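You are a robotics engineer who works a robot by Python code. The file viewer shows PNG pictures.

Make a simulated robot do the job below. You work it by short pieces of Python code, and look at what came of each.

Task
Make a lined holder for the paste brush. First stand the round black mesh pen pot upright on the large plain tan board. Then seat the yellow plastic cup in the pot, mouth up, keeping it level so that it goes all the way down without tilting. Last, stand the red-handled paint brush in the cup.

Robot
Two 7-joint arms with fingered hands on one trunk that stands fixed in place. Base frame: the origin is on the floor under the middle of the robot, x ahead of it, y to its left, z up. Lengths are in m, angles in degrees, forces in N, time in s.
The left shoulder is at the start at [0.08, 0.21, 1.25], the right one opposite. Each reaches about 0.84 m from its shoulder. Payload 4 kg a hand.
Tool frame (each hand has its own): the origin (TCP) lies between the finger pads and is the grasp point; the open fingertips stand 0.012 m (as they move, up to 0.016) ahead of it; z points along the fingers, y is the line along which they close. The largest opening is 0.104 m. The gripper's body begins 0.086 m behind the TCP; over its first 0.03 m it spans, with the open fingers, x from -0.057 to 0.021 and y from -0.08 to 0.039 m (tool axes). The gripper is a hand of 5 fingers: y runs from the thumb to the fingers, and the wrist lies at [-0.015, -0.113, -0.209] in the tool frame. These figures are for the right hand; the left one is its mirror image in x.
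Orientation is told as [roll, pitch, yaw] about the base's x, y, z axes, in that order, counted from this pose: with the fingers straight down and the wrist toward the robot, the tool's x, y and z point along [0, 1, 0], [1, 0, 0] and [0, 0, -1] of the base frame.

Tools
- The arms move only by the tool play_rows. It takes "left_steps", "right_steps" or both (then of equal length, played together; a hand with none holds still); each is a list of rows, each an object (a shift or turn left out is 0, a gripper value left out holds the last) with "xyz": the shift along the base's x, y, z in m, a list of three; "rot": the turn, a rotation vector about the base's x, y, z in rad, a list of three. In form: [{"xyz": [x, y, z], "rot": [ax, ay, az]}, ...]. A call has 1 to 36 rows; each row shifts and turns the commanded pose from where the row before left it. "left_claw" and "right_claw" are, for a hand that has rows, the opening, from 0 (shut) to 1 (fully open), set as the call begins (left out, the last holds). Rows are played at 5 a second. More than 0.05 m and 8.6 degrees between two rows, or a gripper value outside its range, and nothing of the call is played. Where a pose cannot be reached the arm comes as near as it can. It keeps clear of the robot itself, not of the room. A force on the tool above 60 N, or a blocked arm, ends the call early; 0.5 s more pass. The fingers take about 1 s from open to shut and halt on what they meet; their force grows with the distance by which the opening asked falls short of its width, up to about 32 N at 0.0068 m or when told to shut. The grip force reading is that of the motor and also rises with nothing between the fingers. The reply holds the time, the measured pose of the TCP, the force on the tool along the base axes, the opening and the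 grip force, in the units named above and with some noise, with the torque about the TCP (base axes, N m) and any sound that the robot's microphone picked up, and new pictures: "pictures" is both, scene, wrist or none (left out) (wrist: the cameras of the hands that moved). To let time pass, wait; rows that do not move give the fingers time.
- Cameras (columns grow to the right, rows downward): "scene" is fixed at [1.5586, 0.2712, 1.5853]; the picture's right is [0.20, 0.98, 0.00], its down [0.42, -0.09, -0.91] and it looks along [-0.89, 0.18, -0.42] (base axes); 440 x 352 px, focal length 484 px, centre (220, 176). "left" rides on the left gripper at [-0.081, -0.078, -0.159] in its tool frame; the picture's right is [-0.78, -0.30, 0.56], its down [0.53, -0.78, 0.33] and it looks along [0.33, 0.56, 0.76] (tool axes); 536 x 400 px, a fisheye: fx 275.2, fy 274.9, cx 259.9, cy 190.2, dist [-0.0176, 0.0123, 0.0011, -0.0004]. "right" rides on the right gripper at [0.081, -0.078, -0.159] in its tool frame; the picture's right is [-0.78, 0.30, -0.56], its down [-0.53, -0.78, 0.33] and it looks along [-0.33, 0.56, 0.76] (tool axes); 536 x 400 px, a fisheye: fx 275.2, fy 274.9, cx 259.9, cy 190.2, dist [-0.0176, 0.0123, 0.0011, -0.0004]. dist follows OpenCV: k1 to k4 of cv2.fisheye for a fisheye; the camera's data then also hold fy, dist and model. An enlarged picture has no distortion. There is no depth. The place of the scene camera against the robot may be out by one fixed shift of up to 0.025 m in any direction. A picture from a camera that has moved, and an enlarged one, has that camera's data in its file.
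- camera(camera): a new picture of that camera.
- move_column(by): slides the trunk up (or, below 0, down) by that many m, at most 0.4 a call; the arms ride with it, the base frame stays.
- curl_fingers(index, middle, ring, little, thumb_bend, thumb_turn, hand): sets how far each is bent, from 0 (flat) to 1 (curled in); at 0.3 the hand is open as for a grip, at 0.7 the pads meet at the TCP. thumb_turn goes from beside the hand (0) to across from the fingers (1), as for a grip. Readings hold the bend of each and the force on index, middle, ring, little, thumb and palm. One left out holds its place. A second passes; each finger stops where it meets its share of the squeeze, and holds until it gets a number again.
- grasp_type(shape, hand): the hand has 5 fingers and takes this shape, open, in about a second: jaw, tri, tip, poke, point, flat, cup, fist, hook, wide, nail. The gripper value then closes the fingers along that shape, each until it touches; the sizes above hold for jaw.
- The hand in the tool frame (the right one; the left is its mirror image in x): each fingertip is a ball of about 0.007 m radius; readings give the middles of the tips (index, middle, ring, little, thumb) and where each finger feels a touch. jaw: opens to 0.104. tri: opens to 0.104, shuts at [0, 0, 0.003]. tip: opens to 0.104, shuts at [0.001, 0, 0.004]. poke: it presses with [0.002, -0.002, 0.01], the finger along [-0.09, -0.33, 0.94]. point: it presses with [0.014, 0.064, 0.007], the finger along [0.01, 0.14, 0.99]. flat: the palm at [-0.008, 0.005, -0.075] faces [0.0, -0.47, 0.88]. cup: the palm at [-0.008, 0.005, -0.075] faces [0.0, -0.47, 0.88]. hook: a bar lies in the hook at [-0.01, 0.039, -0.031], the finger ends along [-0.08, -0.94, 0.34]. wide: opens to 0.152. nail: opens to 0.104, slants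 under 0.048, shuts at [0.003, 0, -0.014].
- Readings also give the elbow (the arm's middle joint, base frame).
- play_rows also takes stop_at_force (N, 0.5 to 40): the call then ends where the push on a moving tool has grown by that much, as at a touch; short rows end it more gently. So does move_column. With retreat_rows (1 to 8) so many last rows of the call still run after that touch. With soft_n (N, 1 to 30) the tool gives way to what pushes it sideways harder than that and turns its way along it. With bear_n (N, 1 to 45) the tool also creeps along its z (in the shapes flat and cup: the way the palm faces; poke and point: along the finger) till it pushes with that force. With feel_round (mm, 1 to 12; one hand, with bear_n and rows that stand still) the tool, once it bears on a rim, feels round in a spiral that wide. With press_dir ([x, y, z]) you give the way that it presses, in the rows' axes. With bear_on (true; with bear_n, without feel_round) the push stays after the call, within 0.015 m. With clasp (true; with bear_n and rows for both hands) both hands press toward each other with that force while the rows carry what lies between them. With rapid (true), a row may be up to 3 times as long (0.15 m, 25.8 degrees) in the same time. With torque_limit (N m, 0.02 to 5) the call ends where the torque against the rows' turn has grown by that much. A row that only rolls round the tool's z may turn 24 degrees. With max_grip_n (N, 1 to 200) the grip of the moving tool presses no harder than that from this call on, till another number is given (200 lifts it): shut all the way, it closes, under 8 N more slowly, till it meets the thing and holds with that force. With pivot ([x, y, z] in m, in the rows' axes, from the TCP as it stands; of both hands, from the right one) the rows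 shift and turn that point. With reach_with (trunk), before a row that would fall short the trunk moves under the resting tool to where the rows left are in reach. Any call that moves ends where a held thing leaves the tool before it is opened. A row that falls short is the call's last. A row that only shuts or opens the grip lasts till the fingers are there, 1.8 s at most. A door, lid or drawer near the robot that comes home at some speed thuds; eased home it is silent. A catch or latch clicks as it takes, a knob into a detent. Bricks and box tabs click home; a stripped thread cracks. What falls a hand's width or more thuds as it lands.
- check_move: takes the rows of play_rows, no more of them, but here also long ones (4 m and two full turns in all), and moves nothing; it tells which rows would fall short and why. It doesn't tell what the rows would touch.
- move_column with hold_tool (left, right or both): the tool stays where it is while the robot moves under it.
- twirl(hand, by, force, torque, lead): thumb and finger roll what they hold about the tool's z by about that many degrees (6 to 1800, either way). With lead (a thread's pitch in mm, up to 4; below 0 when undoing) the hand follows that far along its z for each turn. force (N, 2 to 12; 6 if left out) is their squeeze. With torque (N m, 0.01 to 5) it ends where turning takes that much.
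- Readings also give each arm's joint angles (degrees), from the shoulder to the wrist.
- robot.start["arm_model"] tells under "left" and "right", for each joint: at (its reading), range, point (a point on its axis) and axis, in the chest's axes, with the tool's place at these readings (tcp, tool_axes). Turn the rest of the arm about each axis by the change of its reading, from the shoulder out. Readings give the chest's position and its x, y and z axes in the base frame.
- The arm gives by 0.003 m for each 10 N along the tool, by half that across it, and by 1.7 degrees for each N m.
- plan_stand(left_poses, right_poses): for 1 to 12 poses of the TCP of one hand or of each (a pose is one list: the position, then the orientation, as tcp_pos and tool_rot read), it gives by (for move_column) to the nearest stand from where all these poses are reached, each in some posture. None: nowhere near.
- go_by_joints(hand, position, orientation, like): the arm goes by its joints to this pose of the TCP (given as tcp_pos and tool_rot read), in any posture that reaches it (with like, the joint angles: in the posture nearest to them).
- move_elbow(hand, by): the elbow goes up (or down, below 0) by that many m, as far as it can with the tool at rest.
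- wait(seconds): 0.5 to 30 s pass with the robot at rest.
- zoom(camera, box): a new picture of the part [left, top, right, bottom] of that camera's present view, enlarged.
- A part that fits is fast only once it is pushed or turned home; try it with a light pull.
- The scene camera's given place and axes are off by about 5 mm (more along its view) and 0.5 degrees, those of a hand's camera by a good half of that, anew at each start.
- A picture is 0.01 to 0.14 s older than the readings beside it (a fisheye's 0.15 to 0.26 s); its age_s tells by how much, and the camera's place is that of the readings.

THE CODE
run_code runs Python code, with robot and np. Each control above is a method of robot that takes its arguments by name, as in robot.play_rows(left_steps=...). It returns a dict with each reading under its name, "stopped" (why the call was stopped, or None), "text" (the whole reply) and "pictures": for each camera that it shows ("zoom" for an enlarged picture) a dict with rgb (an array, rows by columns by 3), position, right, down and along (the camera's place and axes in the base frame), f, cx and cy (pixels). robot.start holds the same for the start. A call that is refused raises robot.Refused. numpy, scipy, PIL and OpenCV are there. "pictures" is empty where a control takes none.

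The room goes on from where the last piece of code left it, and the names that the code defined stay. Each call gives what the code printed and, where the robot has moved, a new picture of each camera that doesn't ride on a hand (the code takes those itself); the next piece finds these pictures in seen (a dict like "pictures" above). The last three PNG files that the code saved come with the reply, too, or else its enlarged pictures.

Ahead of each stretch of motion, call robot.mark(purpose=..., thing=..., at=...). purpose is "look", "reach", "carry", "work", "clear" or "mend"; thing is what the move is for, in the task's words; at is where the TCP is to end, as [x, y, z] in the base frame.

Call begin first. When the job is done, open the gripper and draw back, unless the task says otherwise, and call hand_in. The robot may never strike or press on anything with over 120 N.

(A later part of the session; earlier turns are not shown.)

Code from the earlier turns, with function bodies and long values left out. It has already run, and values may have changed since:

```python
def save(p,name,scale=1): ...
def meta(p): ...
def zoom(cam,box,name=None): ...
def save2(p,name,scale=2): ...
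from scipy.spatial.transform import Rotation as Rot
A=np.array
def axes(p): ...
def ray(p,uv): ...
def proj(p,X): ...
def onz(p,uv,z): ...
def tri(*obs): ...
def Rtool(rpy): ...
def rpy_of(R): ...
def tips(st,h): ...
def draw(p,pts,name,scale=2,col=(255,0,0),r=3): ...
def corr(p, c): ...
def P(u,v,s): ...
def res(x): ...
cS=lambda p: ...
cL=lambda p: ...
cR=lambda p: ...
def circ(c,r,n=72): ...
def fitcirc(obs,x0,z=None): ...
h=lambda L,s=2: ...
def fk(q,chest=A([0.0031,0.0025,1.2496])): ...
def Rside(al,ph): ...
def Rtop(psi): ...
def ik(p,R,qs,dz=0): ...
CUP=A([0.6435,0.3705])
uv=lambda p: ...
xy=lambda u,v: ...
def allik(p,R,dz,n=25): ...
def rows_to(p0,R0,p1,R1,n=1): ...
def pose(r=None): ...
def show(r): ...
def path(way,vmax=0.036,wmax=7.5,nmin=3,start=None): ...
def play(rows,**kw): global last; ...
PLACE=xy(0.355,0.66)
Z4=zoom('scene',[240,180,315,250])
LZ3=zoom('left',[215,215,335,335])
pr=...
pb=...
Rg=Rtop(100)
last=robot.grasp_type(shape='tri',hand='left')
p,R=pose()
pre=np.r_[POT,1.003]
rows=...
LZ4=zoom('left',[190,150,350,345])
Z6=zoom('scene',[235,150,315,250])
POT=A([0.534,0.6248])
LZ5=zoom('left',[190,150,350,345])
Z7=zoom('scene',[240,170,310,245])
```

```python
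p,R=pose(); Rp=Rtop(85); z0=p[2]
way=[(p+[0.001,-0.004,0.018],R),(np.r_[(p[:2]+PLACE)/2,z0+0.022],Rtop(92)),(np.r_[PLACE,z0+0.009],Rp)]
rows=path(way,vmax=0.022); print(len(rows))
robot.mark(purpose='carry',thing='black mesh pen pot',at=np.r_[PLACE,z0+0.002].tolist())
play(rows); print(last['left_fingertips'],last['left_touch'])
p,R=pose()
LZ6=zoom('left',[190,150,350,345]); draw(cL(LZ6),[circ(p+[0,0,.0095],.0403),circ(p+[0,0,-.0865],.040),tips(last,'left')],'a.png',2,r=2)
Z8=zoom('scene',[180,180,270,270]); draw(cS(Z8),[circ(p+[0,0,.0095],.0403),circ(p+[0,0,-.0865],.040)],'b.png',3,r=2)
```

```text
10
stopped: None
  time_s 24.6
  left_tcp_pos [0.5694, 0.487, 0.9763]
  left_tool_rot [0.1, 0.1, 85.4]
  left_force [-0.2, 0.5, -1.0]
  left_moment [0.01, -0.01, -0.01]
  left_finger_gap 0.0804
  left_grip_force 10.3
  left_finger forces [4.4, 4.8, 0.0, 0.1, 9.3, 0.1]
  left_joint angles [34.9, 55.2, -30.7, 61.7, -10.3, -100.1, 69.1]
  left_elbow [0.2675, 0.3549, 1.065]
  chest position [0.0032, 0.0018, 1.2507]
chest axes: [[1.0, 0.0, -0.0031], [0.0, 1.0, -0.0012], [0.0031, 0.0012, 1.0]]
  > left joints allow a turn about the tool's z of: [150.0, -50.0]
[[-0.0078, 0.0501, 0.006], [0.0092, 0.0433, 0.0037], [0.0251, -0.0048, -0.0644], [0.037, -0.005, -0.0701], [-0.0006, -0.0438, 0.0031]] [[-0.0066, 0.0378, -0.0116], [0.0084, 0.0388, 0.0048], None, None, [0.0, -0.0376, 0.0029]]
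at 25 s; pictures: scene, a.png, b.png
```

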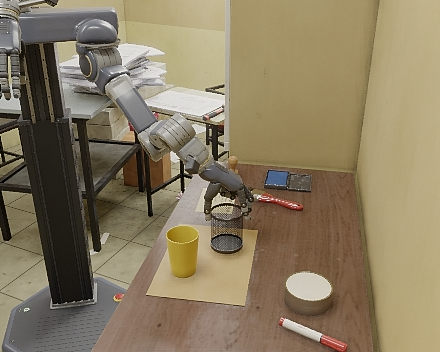

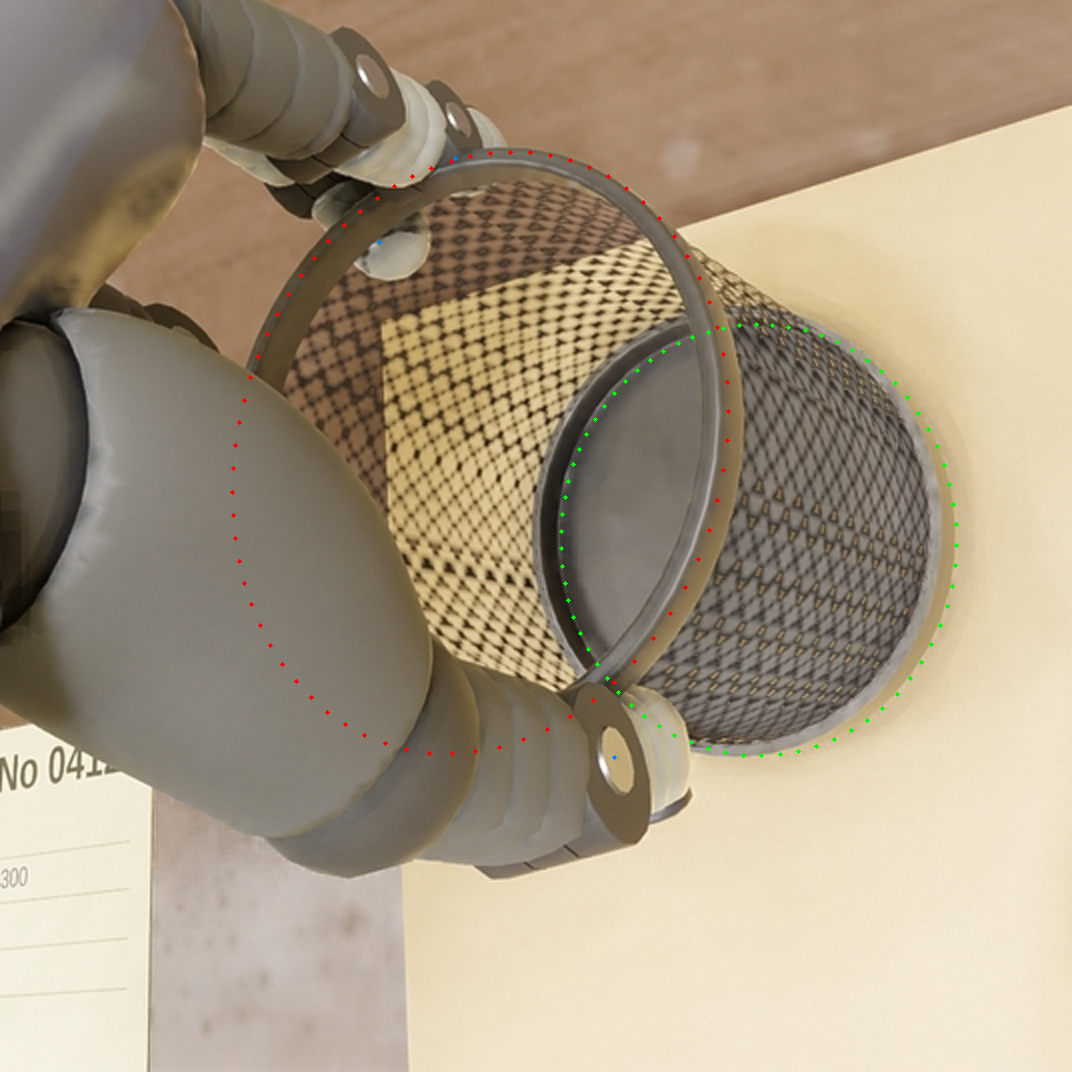

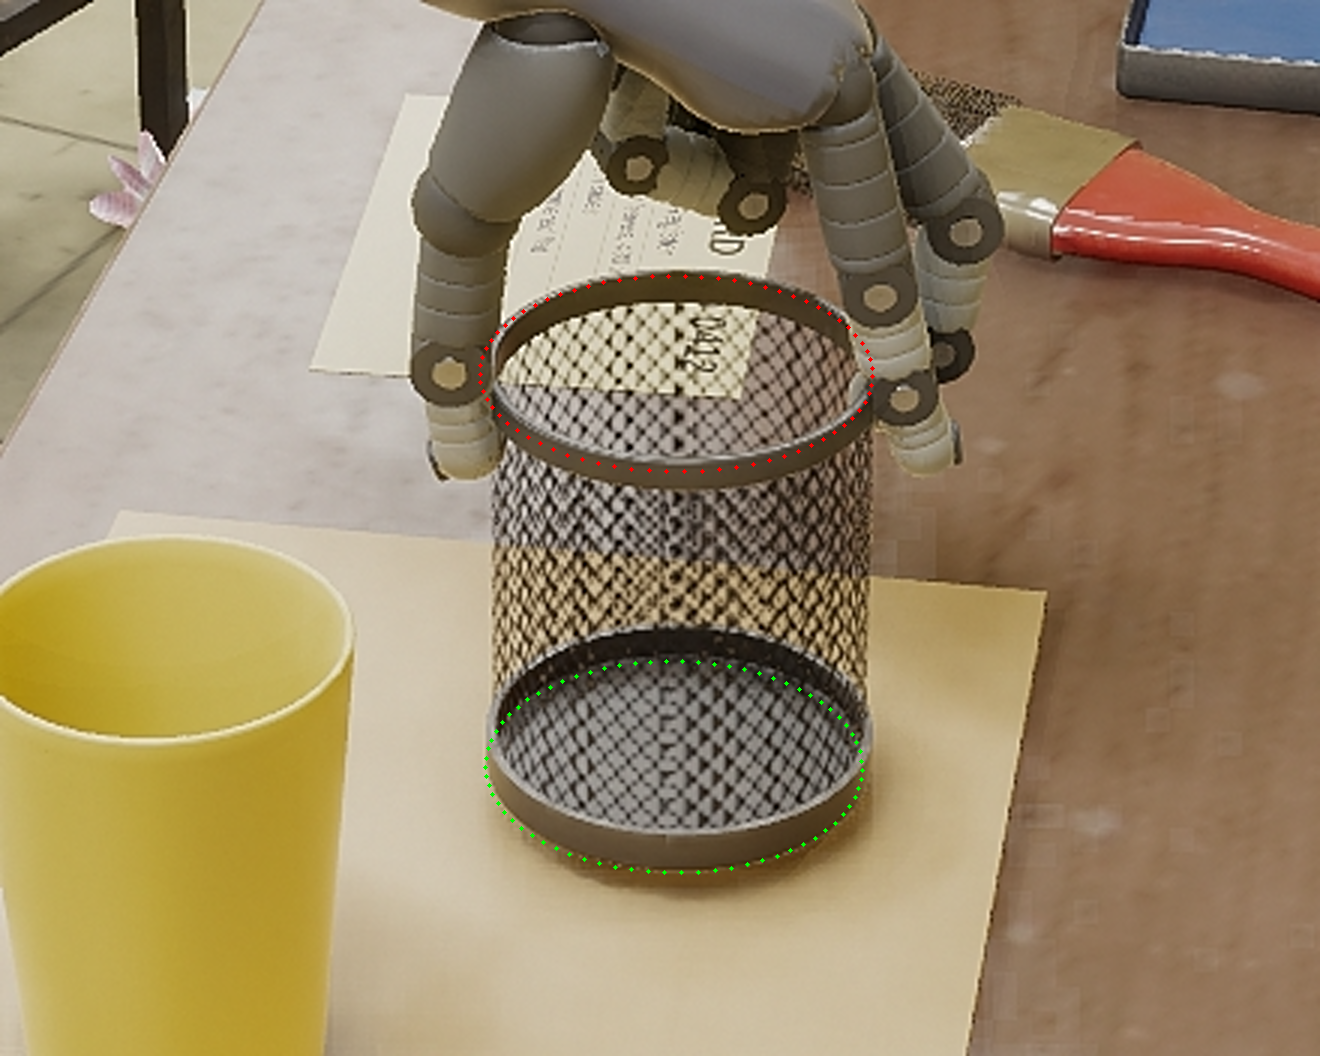

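```python
Z0=[{'xyz':[0,0,0]}]
play([{'xyz':[0,0,-0.002]}]*6,stop_at_force=2.5)
zc=pose()[0][2]; print('contact z',zc)
if last['stopped'] and 'force' in last['stopped'] or zc<0.970:
    POT=pose()[0][:2].copy()
    robot.mark(purpose='clear',thing='black mesh pen pot',at=np.r_[POT,1.015].tolist())
    play(Z0*2,left_claw=1.0)
    Rc=Rtop(65)
    robot.mark(purpose='reach',thing='yellow plastic cup',at=np.r_[CUP,0.977].tolist())
    p,R=pose()
    play(path([(np.r_[p[:2],1.01],R),(np.r_[(p[:2]+CUP)/2,1.03],Rtop(75)),(np.r_[CUP,1.008],Rc)],vmax=0.028))
    LZ7=zoom('left',[215,170,365,335]); draw(cL(LZ7),[circ(np.r_[CUP,.983],.0365),circ(np.r_[CUP,.884],.0287),tips(last,'left')],'a.png',2,r=2)
    Z9=zoom('scene',[155,190,255,285]); draw(cS(Z9),[circ(np.r_[CUP,.983],.0365),circ(np.r_[POT,.979],.040),tips(last,'left')],'b.png',3,r=2)
    L7=robot.camera(camera='left')['pictures']['left']; save(L7,'c.png',2)
```

```text
stopped: stopped in row 6 (left hand): the force on the tool changed by as much as was asked; the commanded pose now lies on the row's line, as far along as the tool got
  time_s 26.3
  left_tcp_pos [0.5692, 0.487, 0.9689]
  left_tool_rot [0.0, 0.2, 85.4]
  left_force [1.1, 0.1, -0.8]
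  left_moment [0.02, 0.03, -0.03]
  left_finger_gap 0.0804
  left_grip_force 10.1
  left_finger forces [4.6, 4.8, 0.0, 0.0, 9.3, 0.1]
  left_joint angles [34.8, 54.5, -30.6, 61.6, -10.5, -99.4, 69.5]
  left_elbow [0.265, 0.3523, 1.0648]
  chest position [0.0032, 0.0017, 1.2507]
stopped in row 6 (left hand): the force on the tool changed by as much as was asked; the commanded pose now lies on the row's line, as far along as the tool got
  > left joints allow a turn about the tool's z of: [150.0, -50.0]
  > stopped in row 6 (left hand): the force on the tool changed by as much as was asked; the commanded pose now lies on the row's line, as far along as the tool got
contact z 0.9689
stopped: None
  time_s 28.1
  left_tcp_pos [0.5691, 0.4871, 0.9689]
  left_tool_rot [0.0, 0.2, 85.4]
  left_force [0.3, 0.0, 0.2]
  left_moment [-0.01, 0.0, 0.04]
  left_finger_gap 0.1004
  left_grip_force 0.0
  left_finger forces [0.0, 0.0, 0.1, 0.0, 0.0, 0.0]
  left_joint angles [34.8, 54.5, -30.6, 61.6, -10.5, -99.4, 69.5]
  left_elbow [0.265, 0.3523, 1.0648]
  chest position [0.0031, 0.0017, 1.2507]
chest axes: [[1.0, 0.0, -0.003], [0.0, 1.0, -0.0011], [0.003, 0.0011, 1.0]]
  > left joints allow a turn about the tool's z of: [150.0, -50.0]
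stopped: None
  time_s 30.4
  left_tcp_pos [0.6443, 0.3698, 1.0096]
  left_tool_rot [0.4, -0.1, 64.9]
  left_force [-0.8, -0.2, -0.3]
  left_moment [0.01, 0.01, -0.01]
  left_finger_gap 0.1004
  left_grip_force 0.0
  left_finger forces [0.0, 0.0, 0.1, 0.0, 0.1, 0.1]
  left_joint angles [22.6, 61.1, -32.9, 58.6, -4.7, -97.6, 62.7]
  left_elbow [0.3125, 0.3176, 1.0926]
  chest position [0.0033, 0.0014, 1.2509]
chest axes: [[1.0, 0.0, -0.0032], [0.0, 1.0, -0.0008], [0.0032, 0.0008, 1.0]]
  > left joints allow a turn about the tool's z of: [130.0, -50.0]
at 30 s; pictures: scene, a.png, b.png, c.png
```

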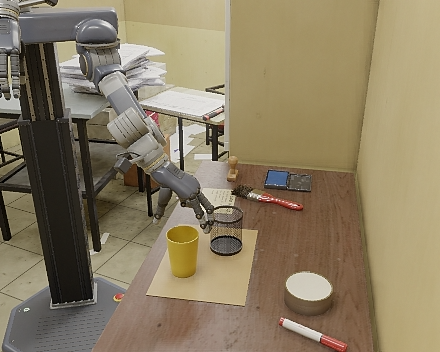

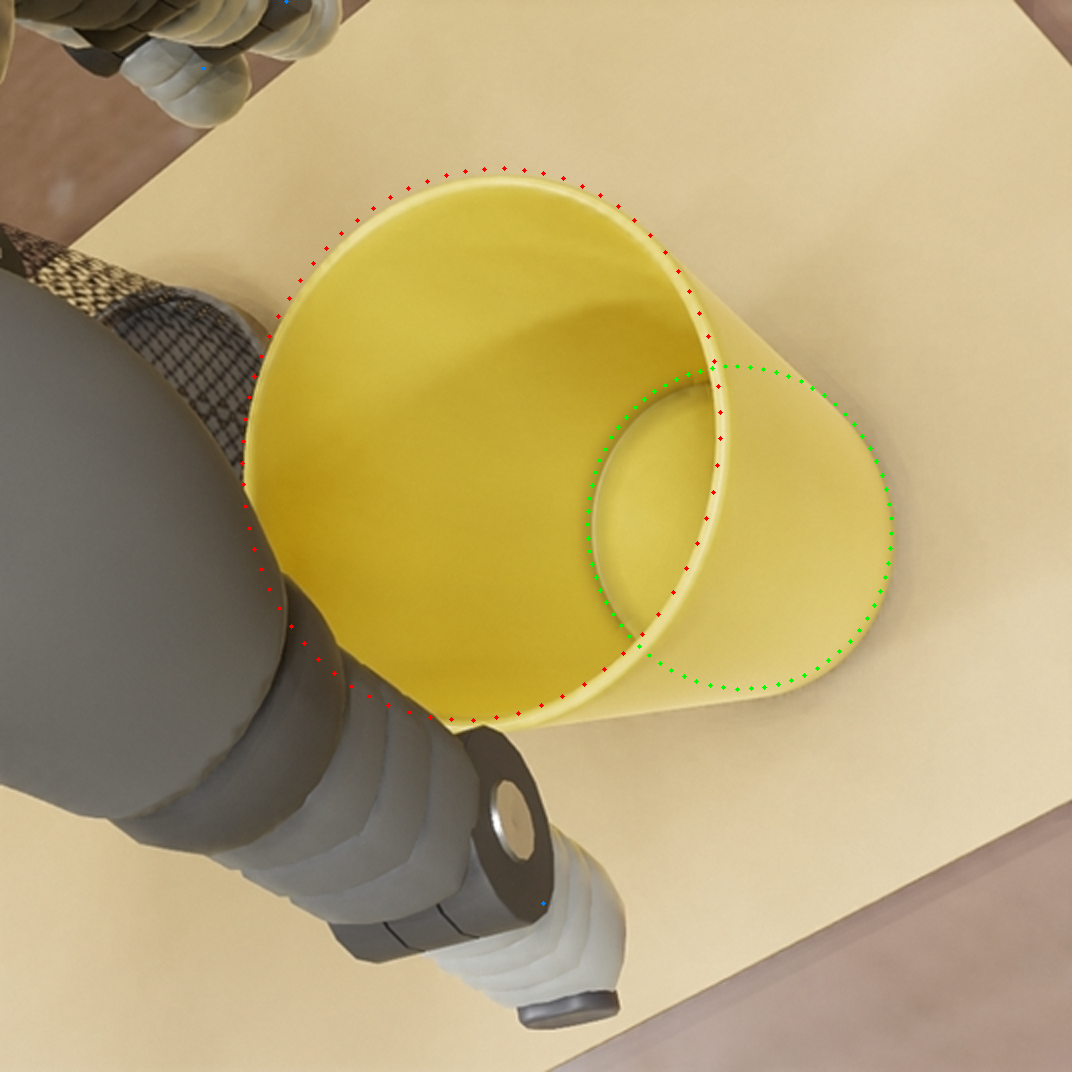

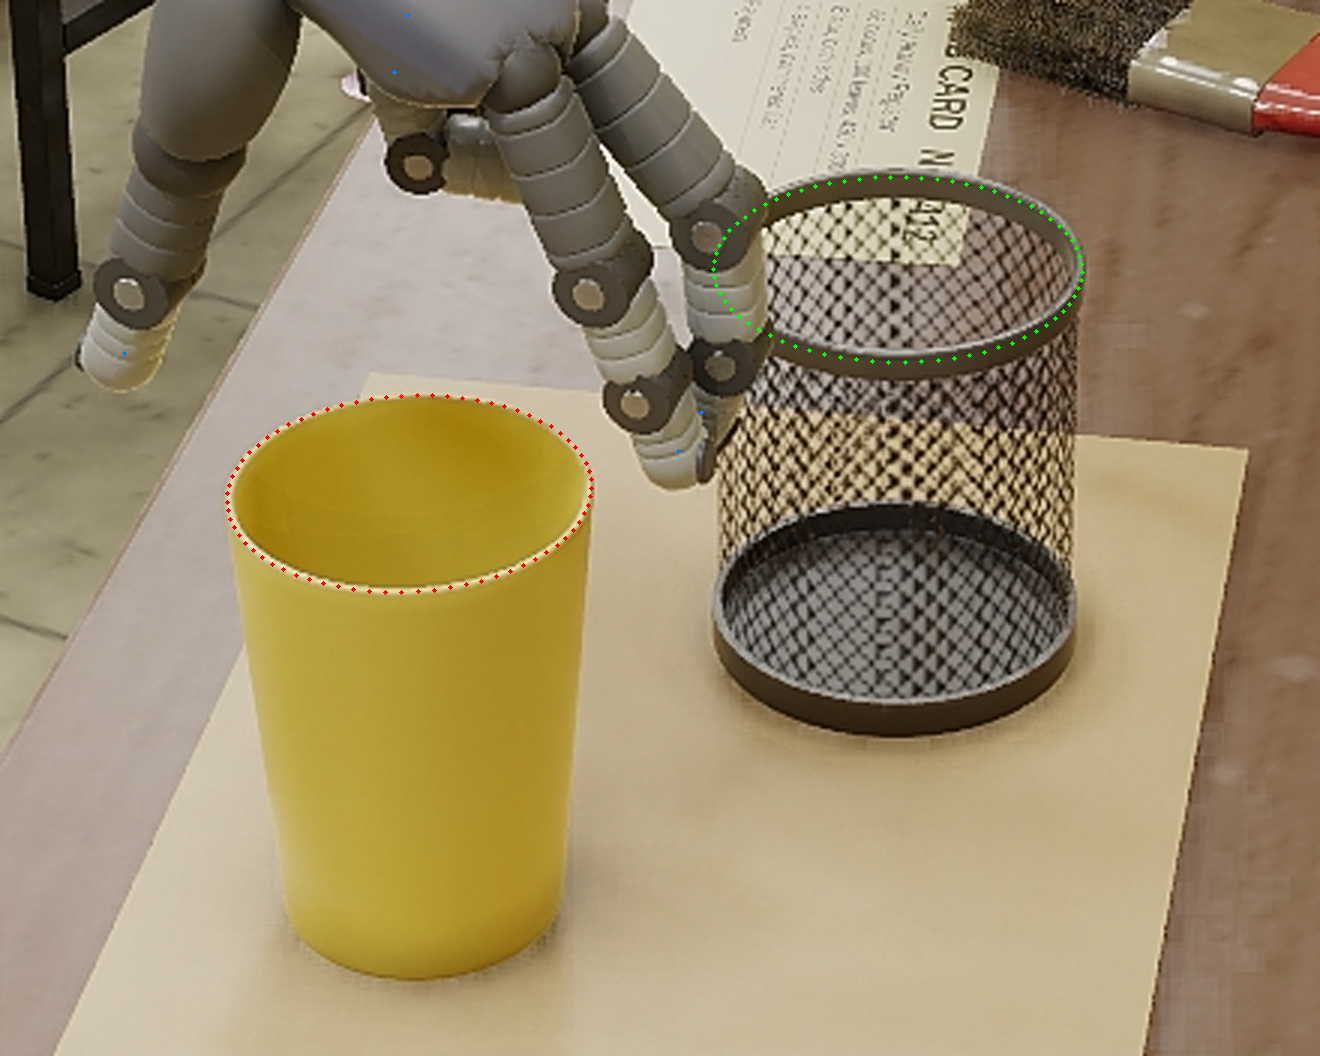

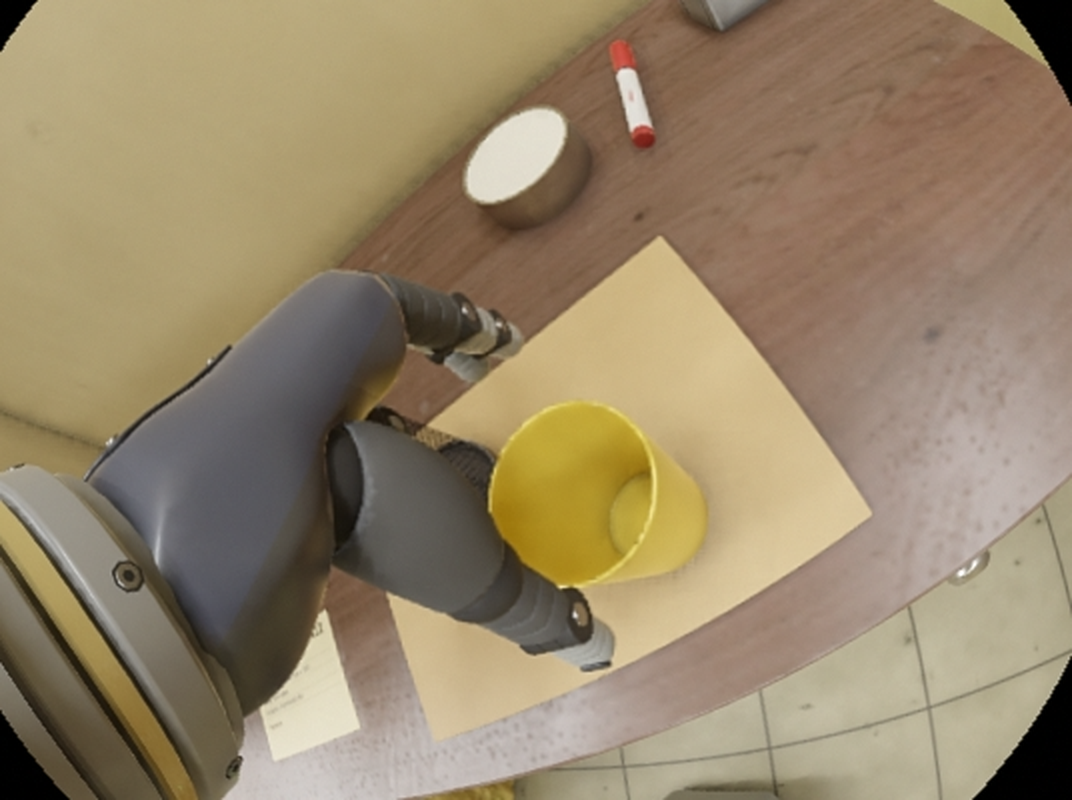

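```python
cr=fitcirc([(cS(Z9),h([(226,497),(594,487),(420,394),(300,416),(530,416),(400,596)],3)),(cL(LZ7),h([(500,175),(380,205),(290,305),(244,465),(620,210),(690,290),(730,420),(700,560)]))],[0.643,0.37,0.037,0.983]);print('cup rim',cr)
cf=fitcirc([(cL(LZ7),h([(594,520),(615,440),(660,398),(705,383),(610,592),(635,630)]))],[0.643,0.37,0.027],z=0.886);print('cup floor',cf)
po=fitcirc([(cS(Z9),h([(1086,268),(900,169),(800,183),(1010,190),(1060,220)],3))],[0.569,0.487,0.04],z=0.980);print('pot rim',po)
pb=fitcirc([(cS(Z9),h([(895,735),(760,700),(1030,700),(820,727),(970,725)],3))],[0.569,0.487,0.04],z=0.8825);print('pot base',pb)
CUP=cr[0][:2]; zr=cr[0][3]
Gc=np.r_[CUP,zr-0.0035]
play(path([(Gc,Rc)],vmax=0.012),left_claw=0.92)
```

```text
cup rim (array([0.6428, 0.3701, 0.037 , 0.9816]), array([-0.9,  0.7,  0.6,  0.6,  0.4, -0.1, -1.6,  2.5, -0.7, -0.4, -0.3,
       -1. ,  2. , -0.7]))
cup floor (array([0.6429, 0.3709, 0.0258]), array([-0.9,  1.2,  0.4, -0.7, -0.6,  0.5]))
pot rim (array([0.5698, 0.4863, 0.0416]), array([ 0.1,  0.2, -0.2,  0.1, -0.1]))
pot base (array([0.5671, 0.4873, 0.0398]), array([-0.1, -0. ,  0.1,  0.2, -0.2]))
stopped: None
  time_s 31.9
  left_tcp_pos [0.6423, 0.3707, 0.9775]
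  left_tool_rot [-0.1, -0.1, 64.8]
  left_force [1.1, -0.1, 1.0]
  left_moment [0.02, -0.03, -0.02]
  left_finger_gap 0.0965
  left_grip_force 0.0
  left_finger forces [0.0, 0.1, 0.1, 0.0, 0.0, 0.0]
  left_joint angles [22.9, 57.5, -33.2, 58.6, -5.8, -94.1, 64.3]
  left_elbow [0.2986, 0.3132, 1.0772]
  chest position [0.0032, 0.0014, 1.2509]
chest axes: [[1.0, 0.0, -0.0031], [0.0, 1.0, -0.0009], [0.0031, 0.0009, 1.0]]
  > left joints allow a turn about the tool's z of: [130.0, -50.0]
at 32 s; pictures: scene
```

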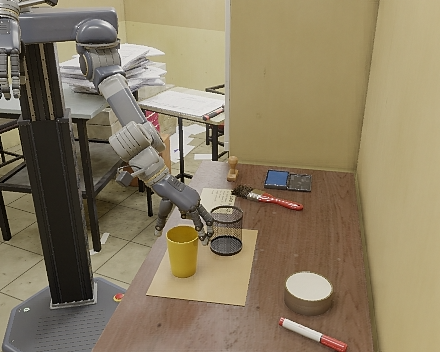

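```python
play(Z0*2,left_claw=0.0,max_grip_n=7); print(last['left_fingertips'],last['left_touch'])
LZ8=zoom('left',[190,150,350,345]); draw(cL(LZ8),[circ(np.r_[CUP,zr],.037),circ(np.r_[CUP,.884],.0287),tips(last,'left')],'a.png',2,r=2)
Z10=zoom('scene',[145,205,225,285]); draw(cS(Z10),[circ(np.r_[CUP,zr],.037),tips(last,'left')],'b.png',3,r=2)
```

```text
stopped: None
  time_s 34.0
  left_tcp_pos [0.6426, 0.3706, 0.9775]
  left_tool_rot [-0.1, -0.1, 64.8]
  left_force [0.7, 0.0, -0.4]
  left_moment [-0.01, -0.01, -0.02]
  left_finger_gap 0.0681
  left_grip_force 7.0
  left_finger forces [1.9, 3.2, 0.0, 0.0, 5.0, 0.1]
  left_joint angles [22.9, 57.5, -33.2, 58.6, -5.8, -94.1, 64.4]
  left_elbow [0.2986, 0.3132, 1.0772]
  chest position [0.0034, 0.0014, 1.2509]
chest axes: [[1.0, 0.0, -0.0033], [0.0, 1.0, -0.0009], [0.0033, 0.0009, 1.0]]
  > left joints allow a turn about the tool's z of: [130.0, -50.0]
[[-0.0092, 0.0392, 0.0034], [0.0085, 0.0386, 0.0036], [0.025, -0.0067, -0.0582], [0.0358, -0.0077, -0.0641], [-0.0002, -0.0425, 0.0029]] [[-0.0069, 0.0327, 0.0045], [0.0076, 0.0328, 0.0023], None, None, [0.0017, -0.0367, 0.0011]]
at 34 s; pictures: scene, a.png, b.png
```

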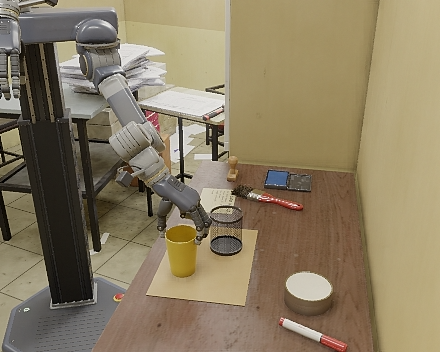

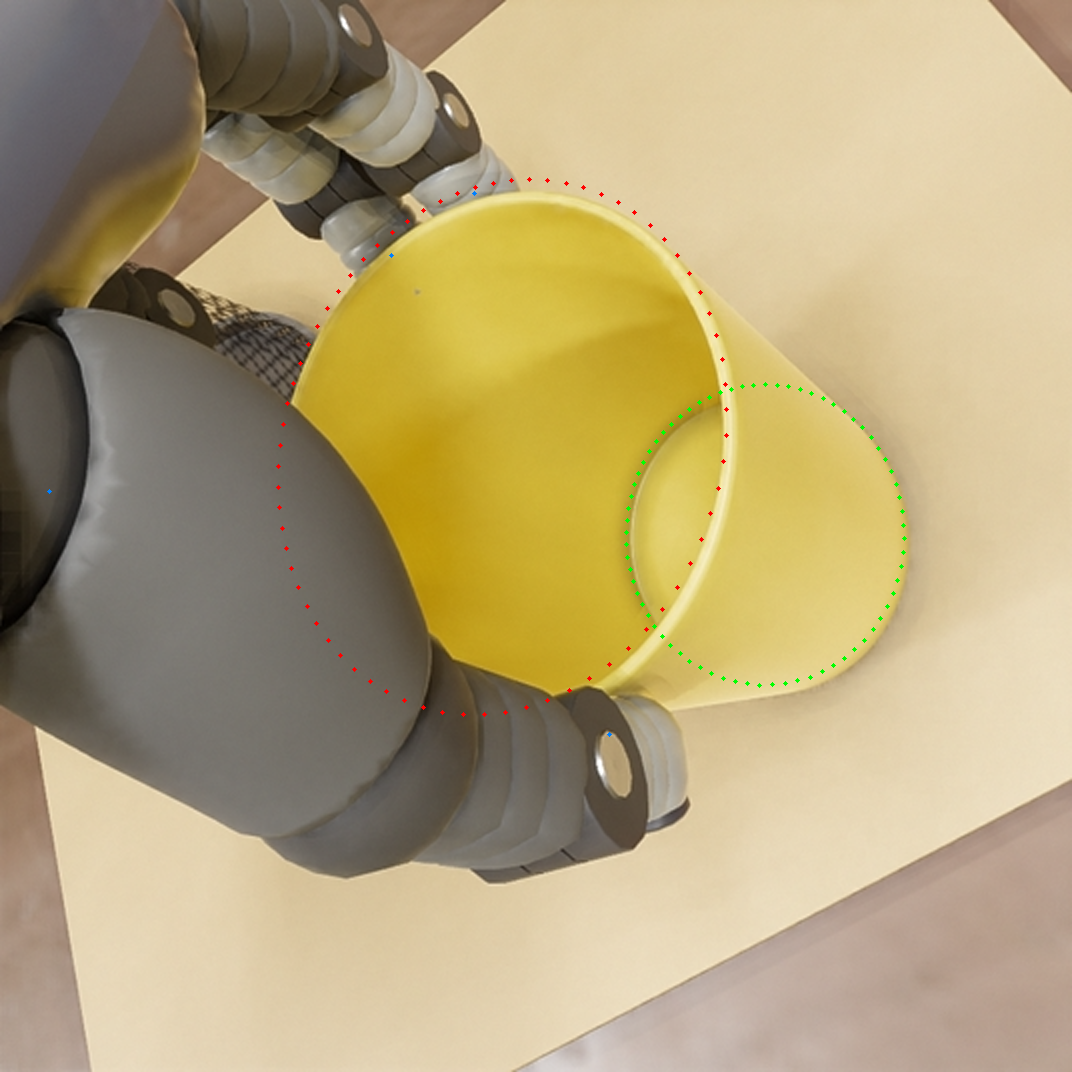

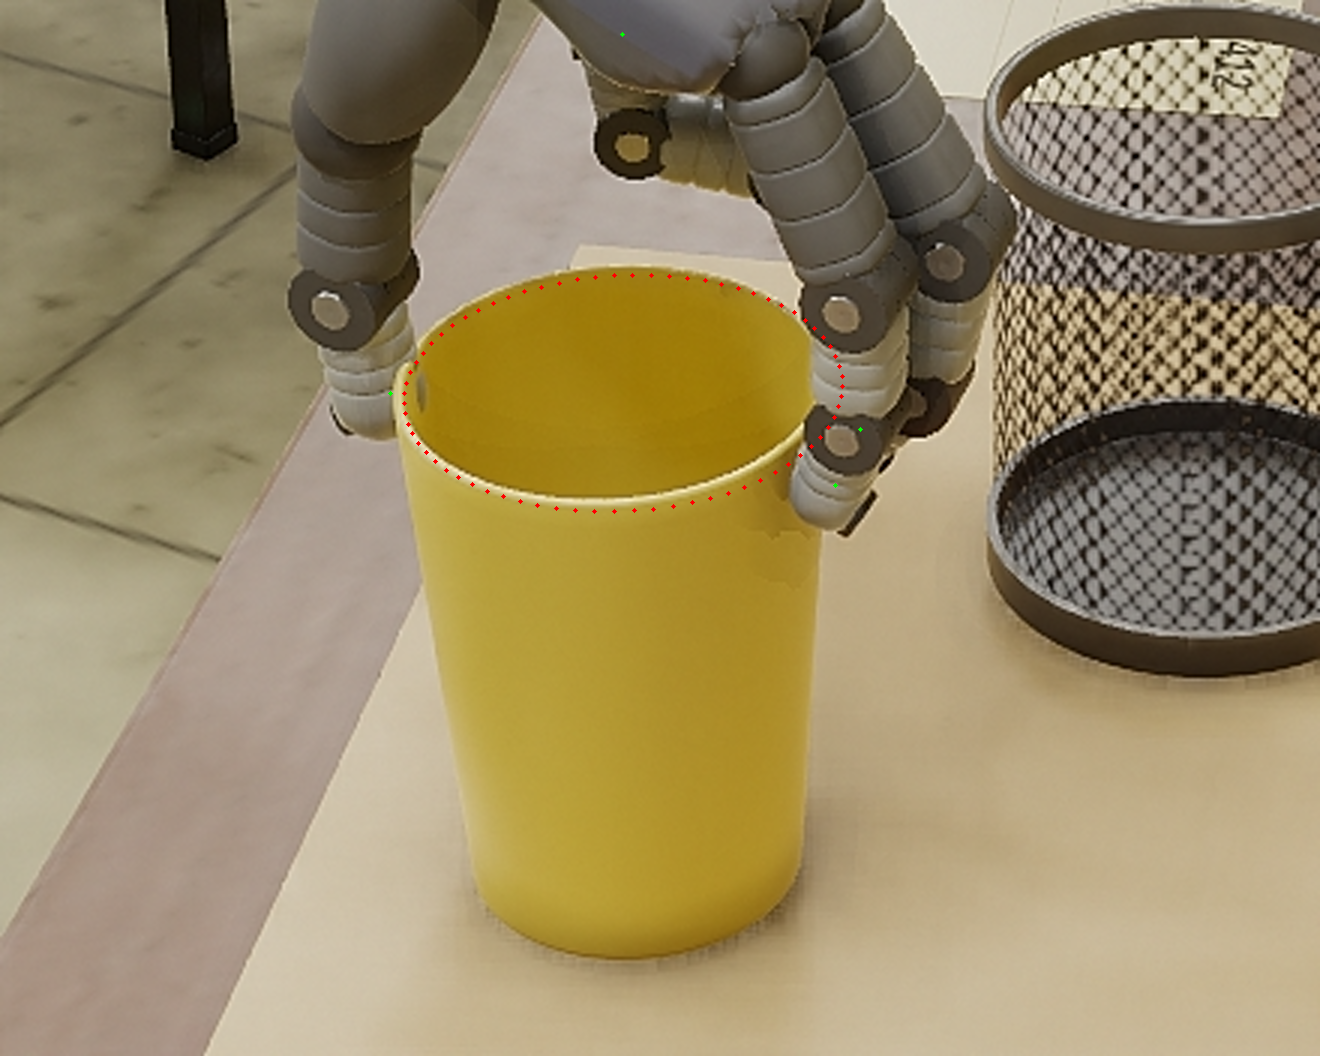

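```python
POT=A([0.5688,0.4872]); Rs=Rtop(80)
off=A([0,-0.0015,0])
T=POT-(Rs@off)[:2]
p,R=pose()
robot.mark(purpose='carry',thing='yellow plastic cup',at=np.r_[T,0.992].tolist())
way=[(p+[0,0,0.05],R),(np.r_[p[:2]*0.85+T*0.15,1.092],Rtop(68)),(np.r_[p[:2]*0.4+T*0.6,1.103],Rtop(75)),(np.r_[T,1.084],Rs)]
rows=path(way,vmax=0.022); print(len(rows),robot.check_move(left_steps=rows)['text'])
play(rows); print(last['left_fingertips'],last['left_touch'])
p,R=pose(); c=p+R@off
LZ9=zoom('left',[215,170,385,340]); draw(cL(LZ9),[circ(c+[0,0,.0045],.037),circ(c+[0,0,-.0935],.0287),circ(np.r_[POT,.98],.0405),circ(np.r_[POT,.883],.040)],'a.png',2,r=2)
Z11=zoom('scene',[175,150,280,265]); draw(cS(Z11),[circ(c+[0,0,.0045],.037),circ(c+[0,0,-.0935],.0287),circ(np.r_[POT,.98],.0405)],'b.png',3,r=2)
RZ1=robot.camera(camera='right')['pictures']['right']; save(RZ1,'c.png',2)
```

```text
13 every row is in reach
left fingertips at the last pose, as now bent (base frame): [[0.584, 0.525, 1.079], [0.567, 0.527, 1.079], [0.542, 0.486, 1.141], [0.531, 0.487, 1.147], [0.561, 0.446, 1.08]]
stopped: None
  time_s 37.1
  left_tcp_pos [0.5686, 0.4883, 1.0837]
  left_tool_rot [0.0, 0.2, 79.7]
  left_force [0.4, -0.1, 0.2]
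  left_moment [-0.01, -0.01, -0.01]
  left_finger_gap 0.0656
  left_grip_force 7.1
  left_finger forces [2.5, 3.7, 0.1, 0.0, 6.2, 0.1]
  left_joint angles [35.2, 65.5, -27.7, 65.9, -7.1, -109.0, 57.8]
  left_elbow [0.2938, 0.3708, 1.1084]
  chest position [0.0035, 0.0019, 1.2519]
chest axes: [[1.0, 0.0, -0.0032], [0.0, 1.0, -0.0011], [0.0032, 0.0011, 1.0]]
  > left joints allow a turn about the tool's z of: [140.0, -60.0]
[[-0.0092, 0.0384, 0.004], [0.0085, 0.0386, 0.0036], [0.0252, -0.0048, -0.0652], [0.0374, -0.0053, -0.0708], [-0.0018, -0.0426, 0.0029]] [[-0.0074, 0.0328, 0.0031], [0.0074, 0.0333, 0.0027], None, None, [0.0002, -0.0381, 0.0009]]
at 37 s; pictures: scene, a.png, b.png, c.png
```

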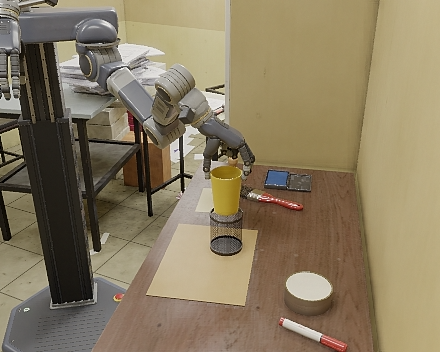

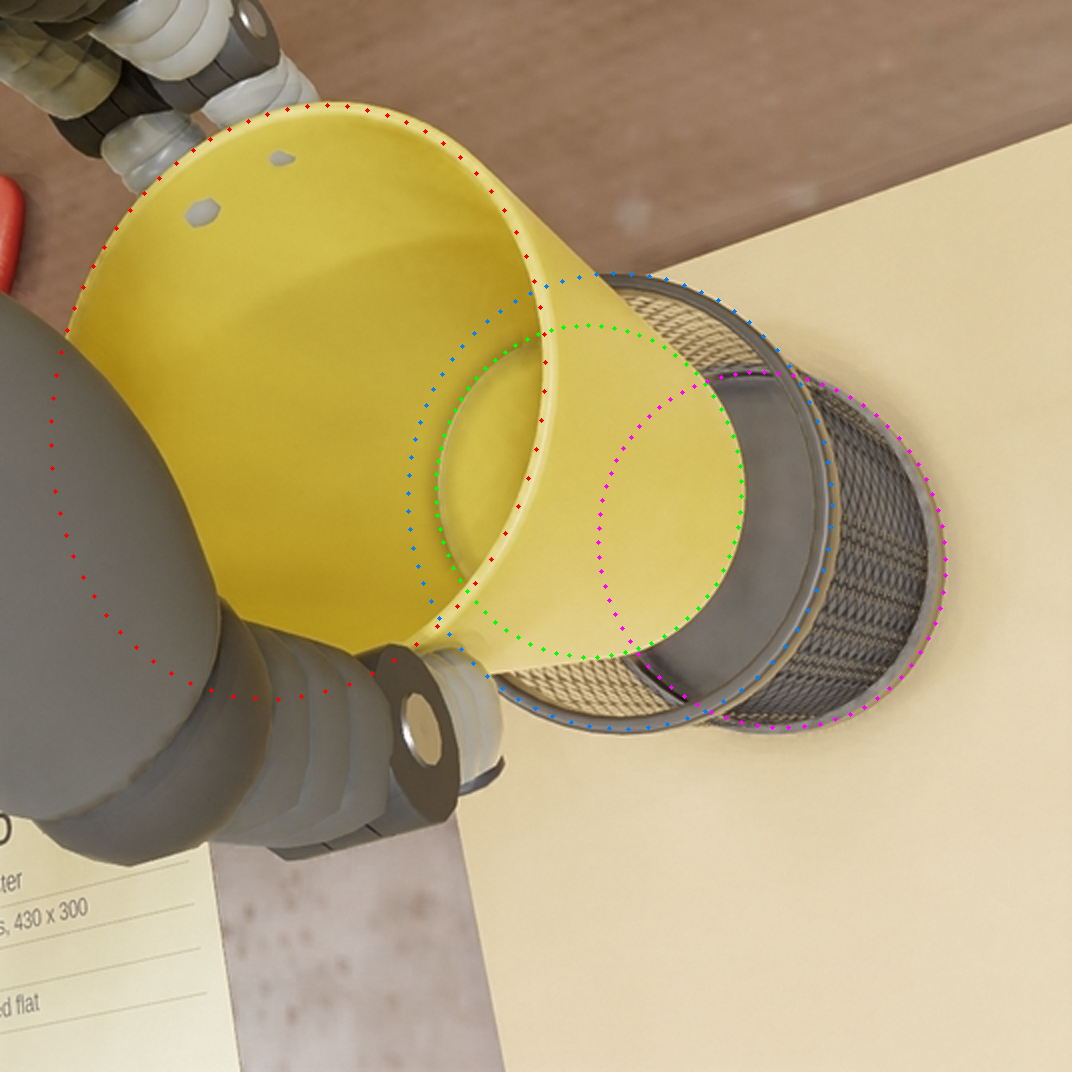

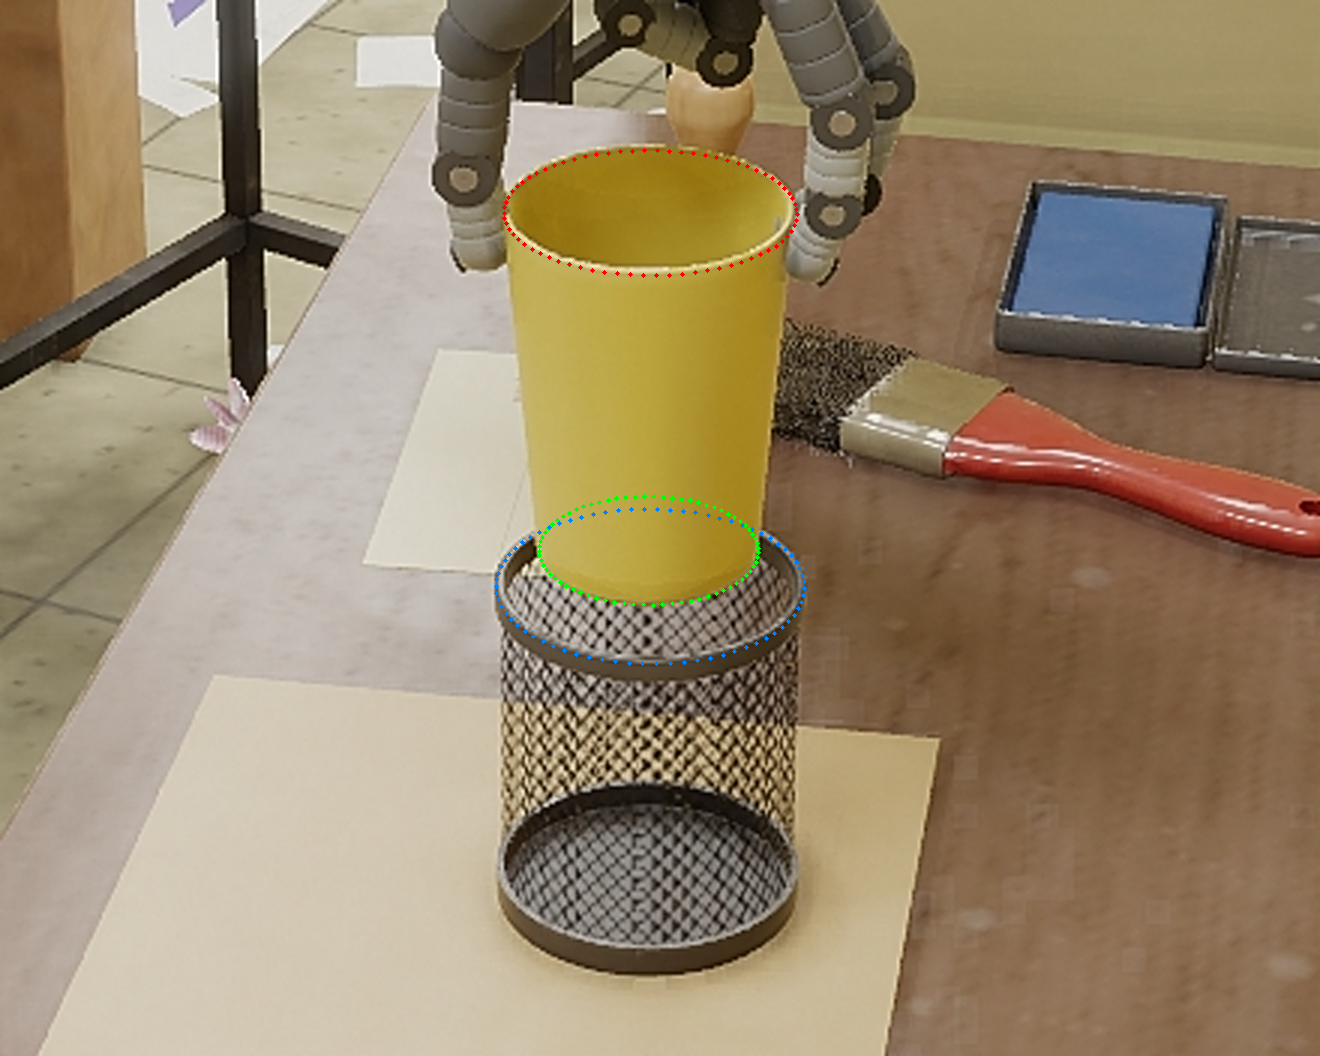

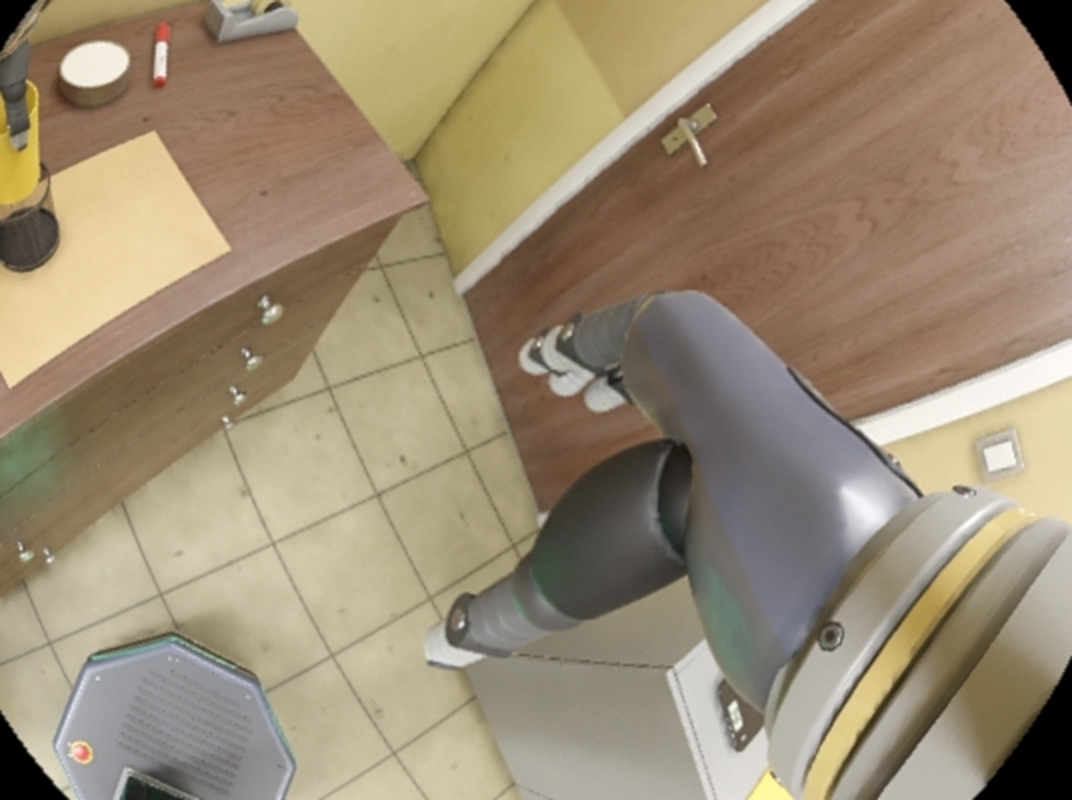

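```python
p,R=pose()
play(path([(np.r_[T,1.004],Rs)],vmax=0.014))
if not last['stopped']:
    play([{'xyz':[0,0,-0.0025]}]*5,stop_at_force=2.5)
print(last['left_fingertips'],last['left_touch'])
p,R=pose(); c=p+R@off
LZ10=zoom('left',[200,160,370,330]); draw(cL(LZ10),[circ(c+[0,0,.0045],.037),circ(np.r_[POT,.98],.0405),circ(np.r_[POT,.883],.040)],'a.png',2,r=2)
Z12=zoom('scene',[185,185,270,265]); draw(cS(Z12),[circ(c+[0,0,.0045],.037)],'b.png',3,r=2)
```

```text
stopped: None
  time_s 39.0
  left_tcp_pos [0.5686, 0.4904, 1.0045]
  left_tool_rot [-0.2, -0.1, 80.1]
  left_force [0.0, -0.1, 0.0]
  left_moment [-0.01, 0.02, -0.01]
  left_finger_gap 0.0649
  left_grip_force 7.0
  left_finger forces [2.6, 3.8, 0.1, 0.0, 6.2, 0.0]
  left_joint angles [36.4, 56.2, -30.1, 65.8, -8.7, -100.7, 62.6]
  left_elbow [0.2673, 0.3595, 1.0733]
  chest position [0.0048, 0.0014, 1.2516]
chest axes: [[1.0, 0.0, -0.003], [0.0, 1.0, -0.0012], [0.003, 0.0012, 1.0]]
  > left joints allow a turn about the tool's z of: [140.0, -60.0]
stopped: None
  time_s 40.5
  left_tcp_pos [0.5693, 0.4894, 0.9922]
  left_tool_rot [-0.3, -0.2, 80.1]
  left_force [0.5, -0.4, 1.4]
  left_moment [0.08, 0.01, 0.01]
  left_finger_gap 0.0649
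  left_grip_force 7.3
  left_finger forces [2.6, 5.6, 0.0, 0.0, 6.1, 0.0]
  left_joint angles [36.5, 54.8, -30.3, 65.7, -9.2, -99.4, 63.3]
  left_elbow [0.2653, 0.359, 1.0647]
  chest position [0.0046, 0.0013, 1.2516]
chest axes: [[1.0, 0.0, -0.0028], [0.0, 1.0, -0.0011], [0.0028, 0.0011, 1.0]]
  > left joints allow a turn about the tool's z of: [140.0, -60.0]
[[-0.0092, 0.0384, 0.004], [0.0093, 0.0381, 0.0038], [0.0248, -0.0039, -0.0649], [0.0374, -0.0053, -0.0708], [0.0002, -0.0433, 0.0031]] [[-0.0068, 0.0335, 0.0026], [0.0071, 0.0337, 0.006], None, None, [-0.0003, -0.037, 0.0019]]
at 41 s; pictures: scene, a.png, b.png
```

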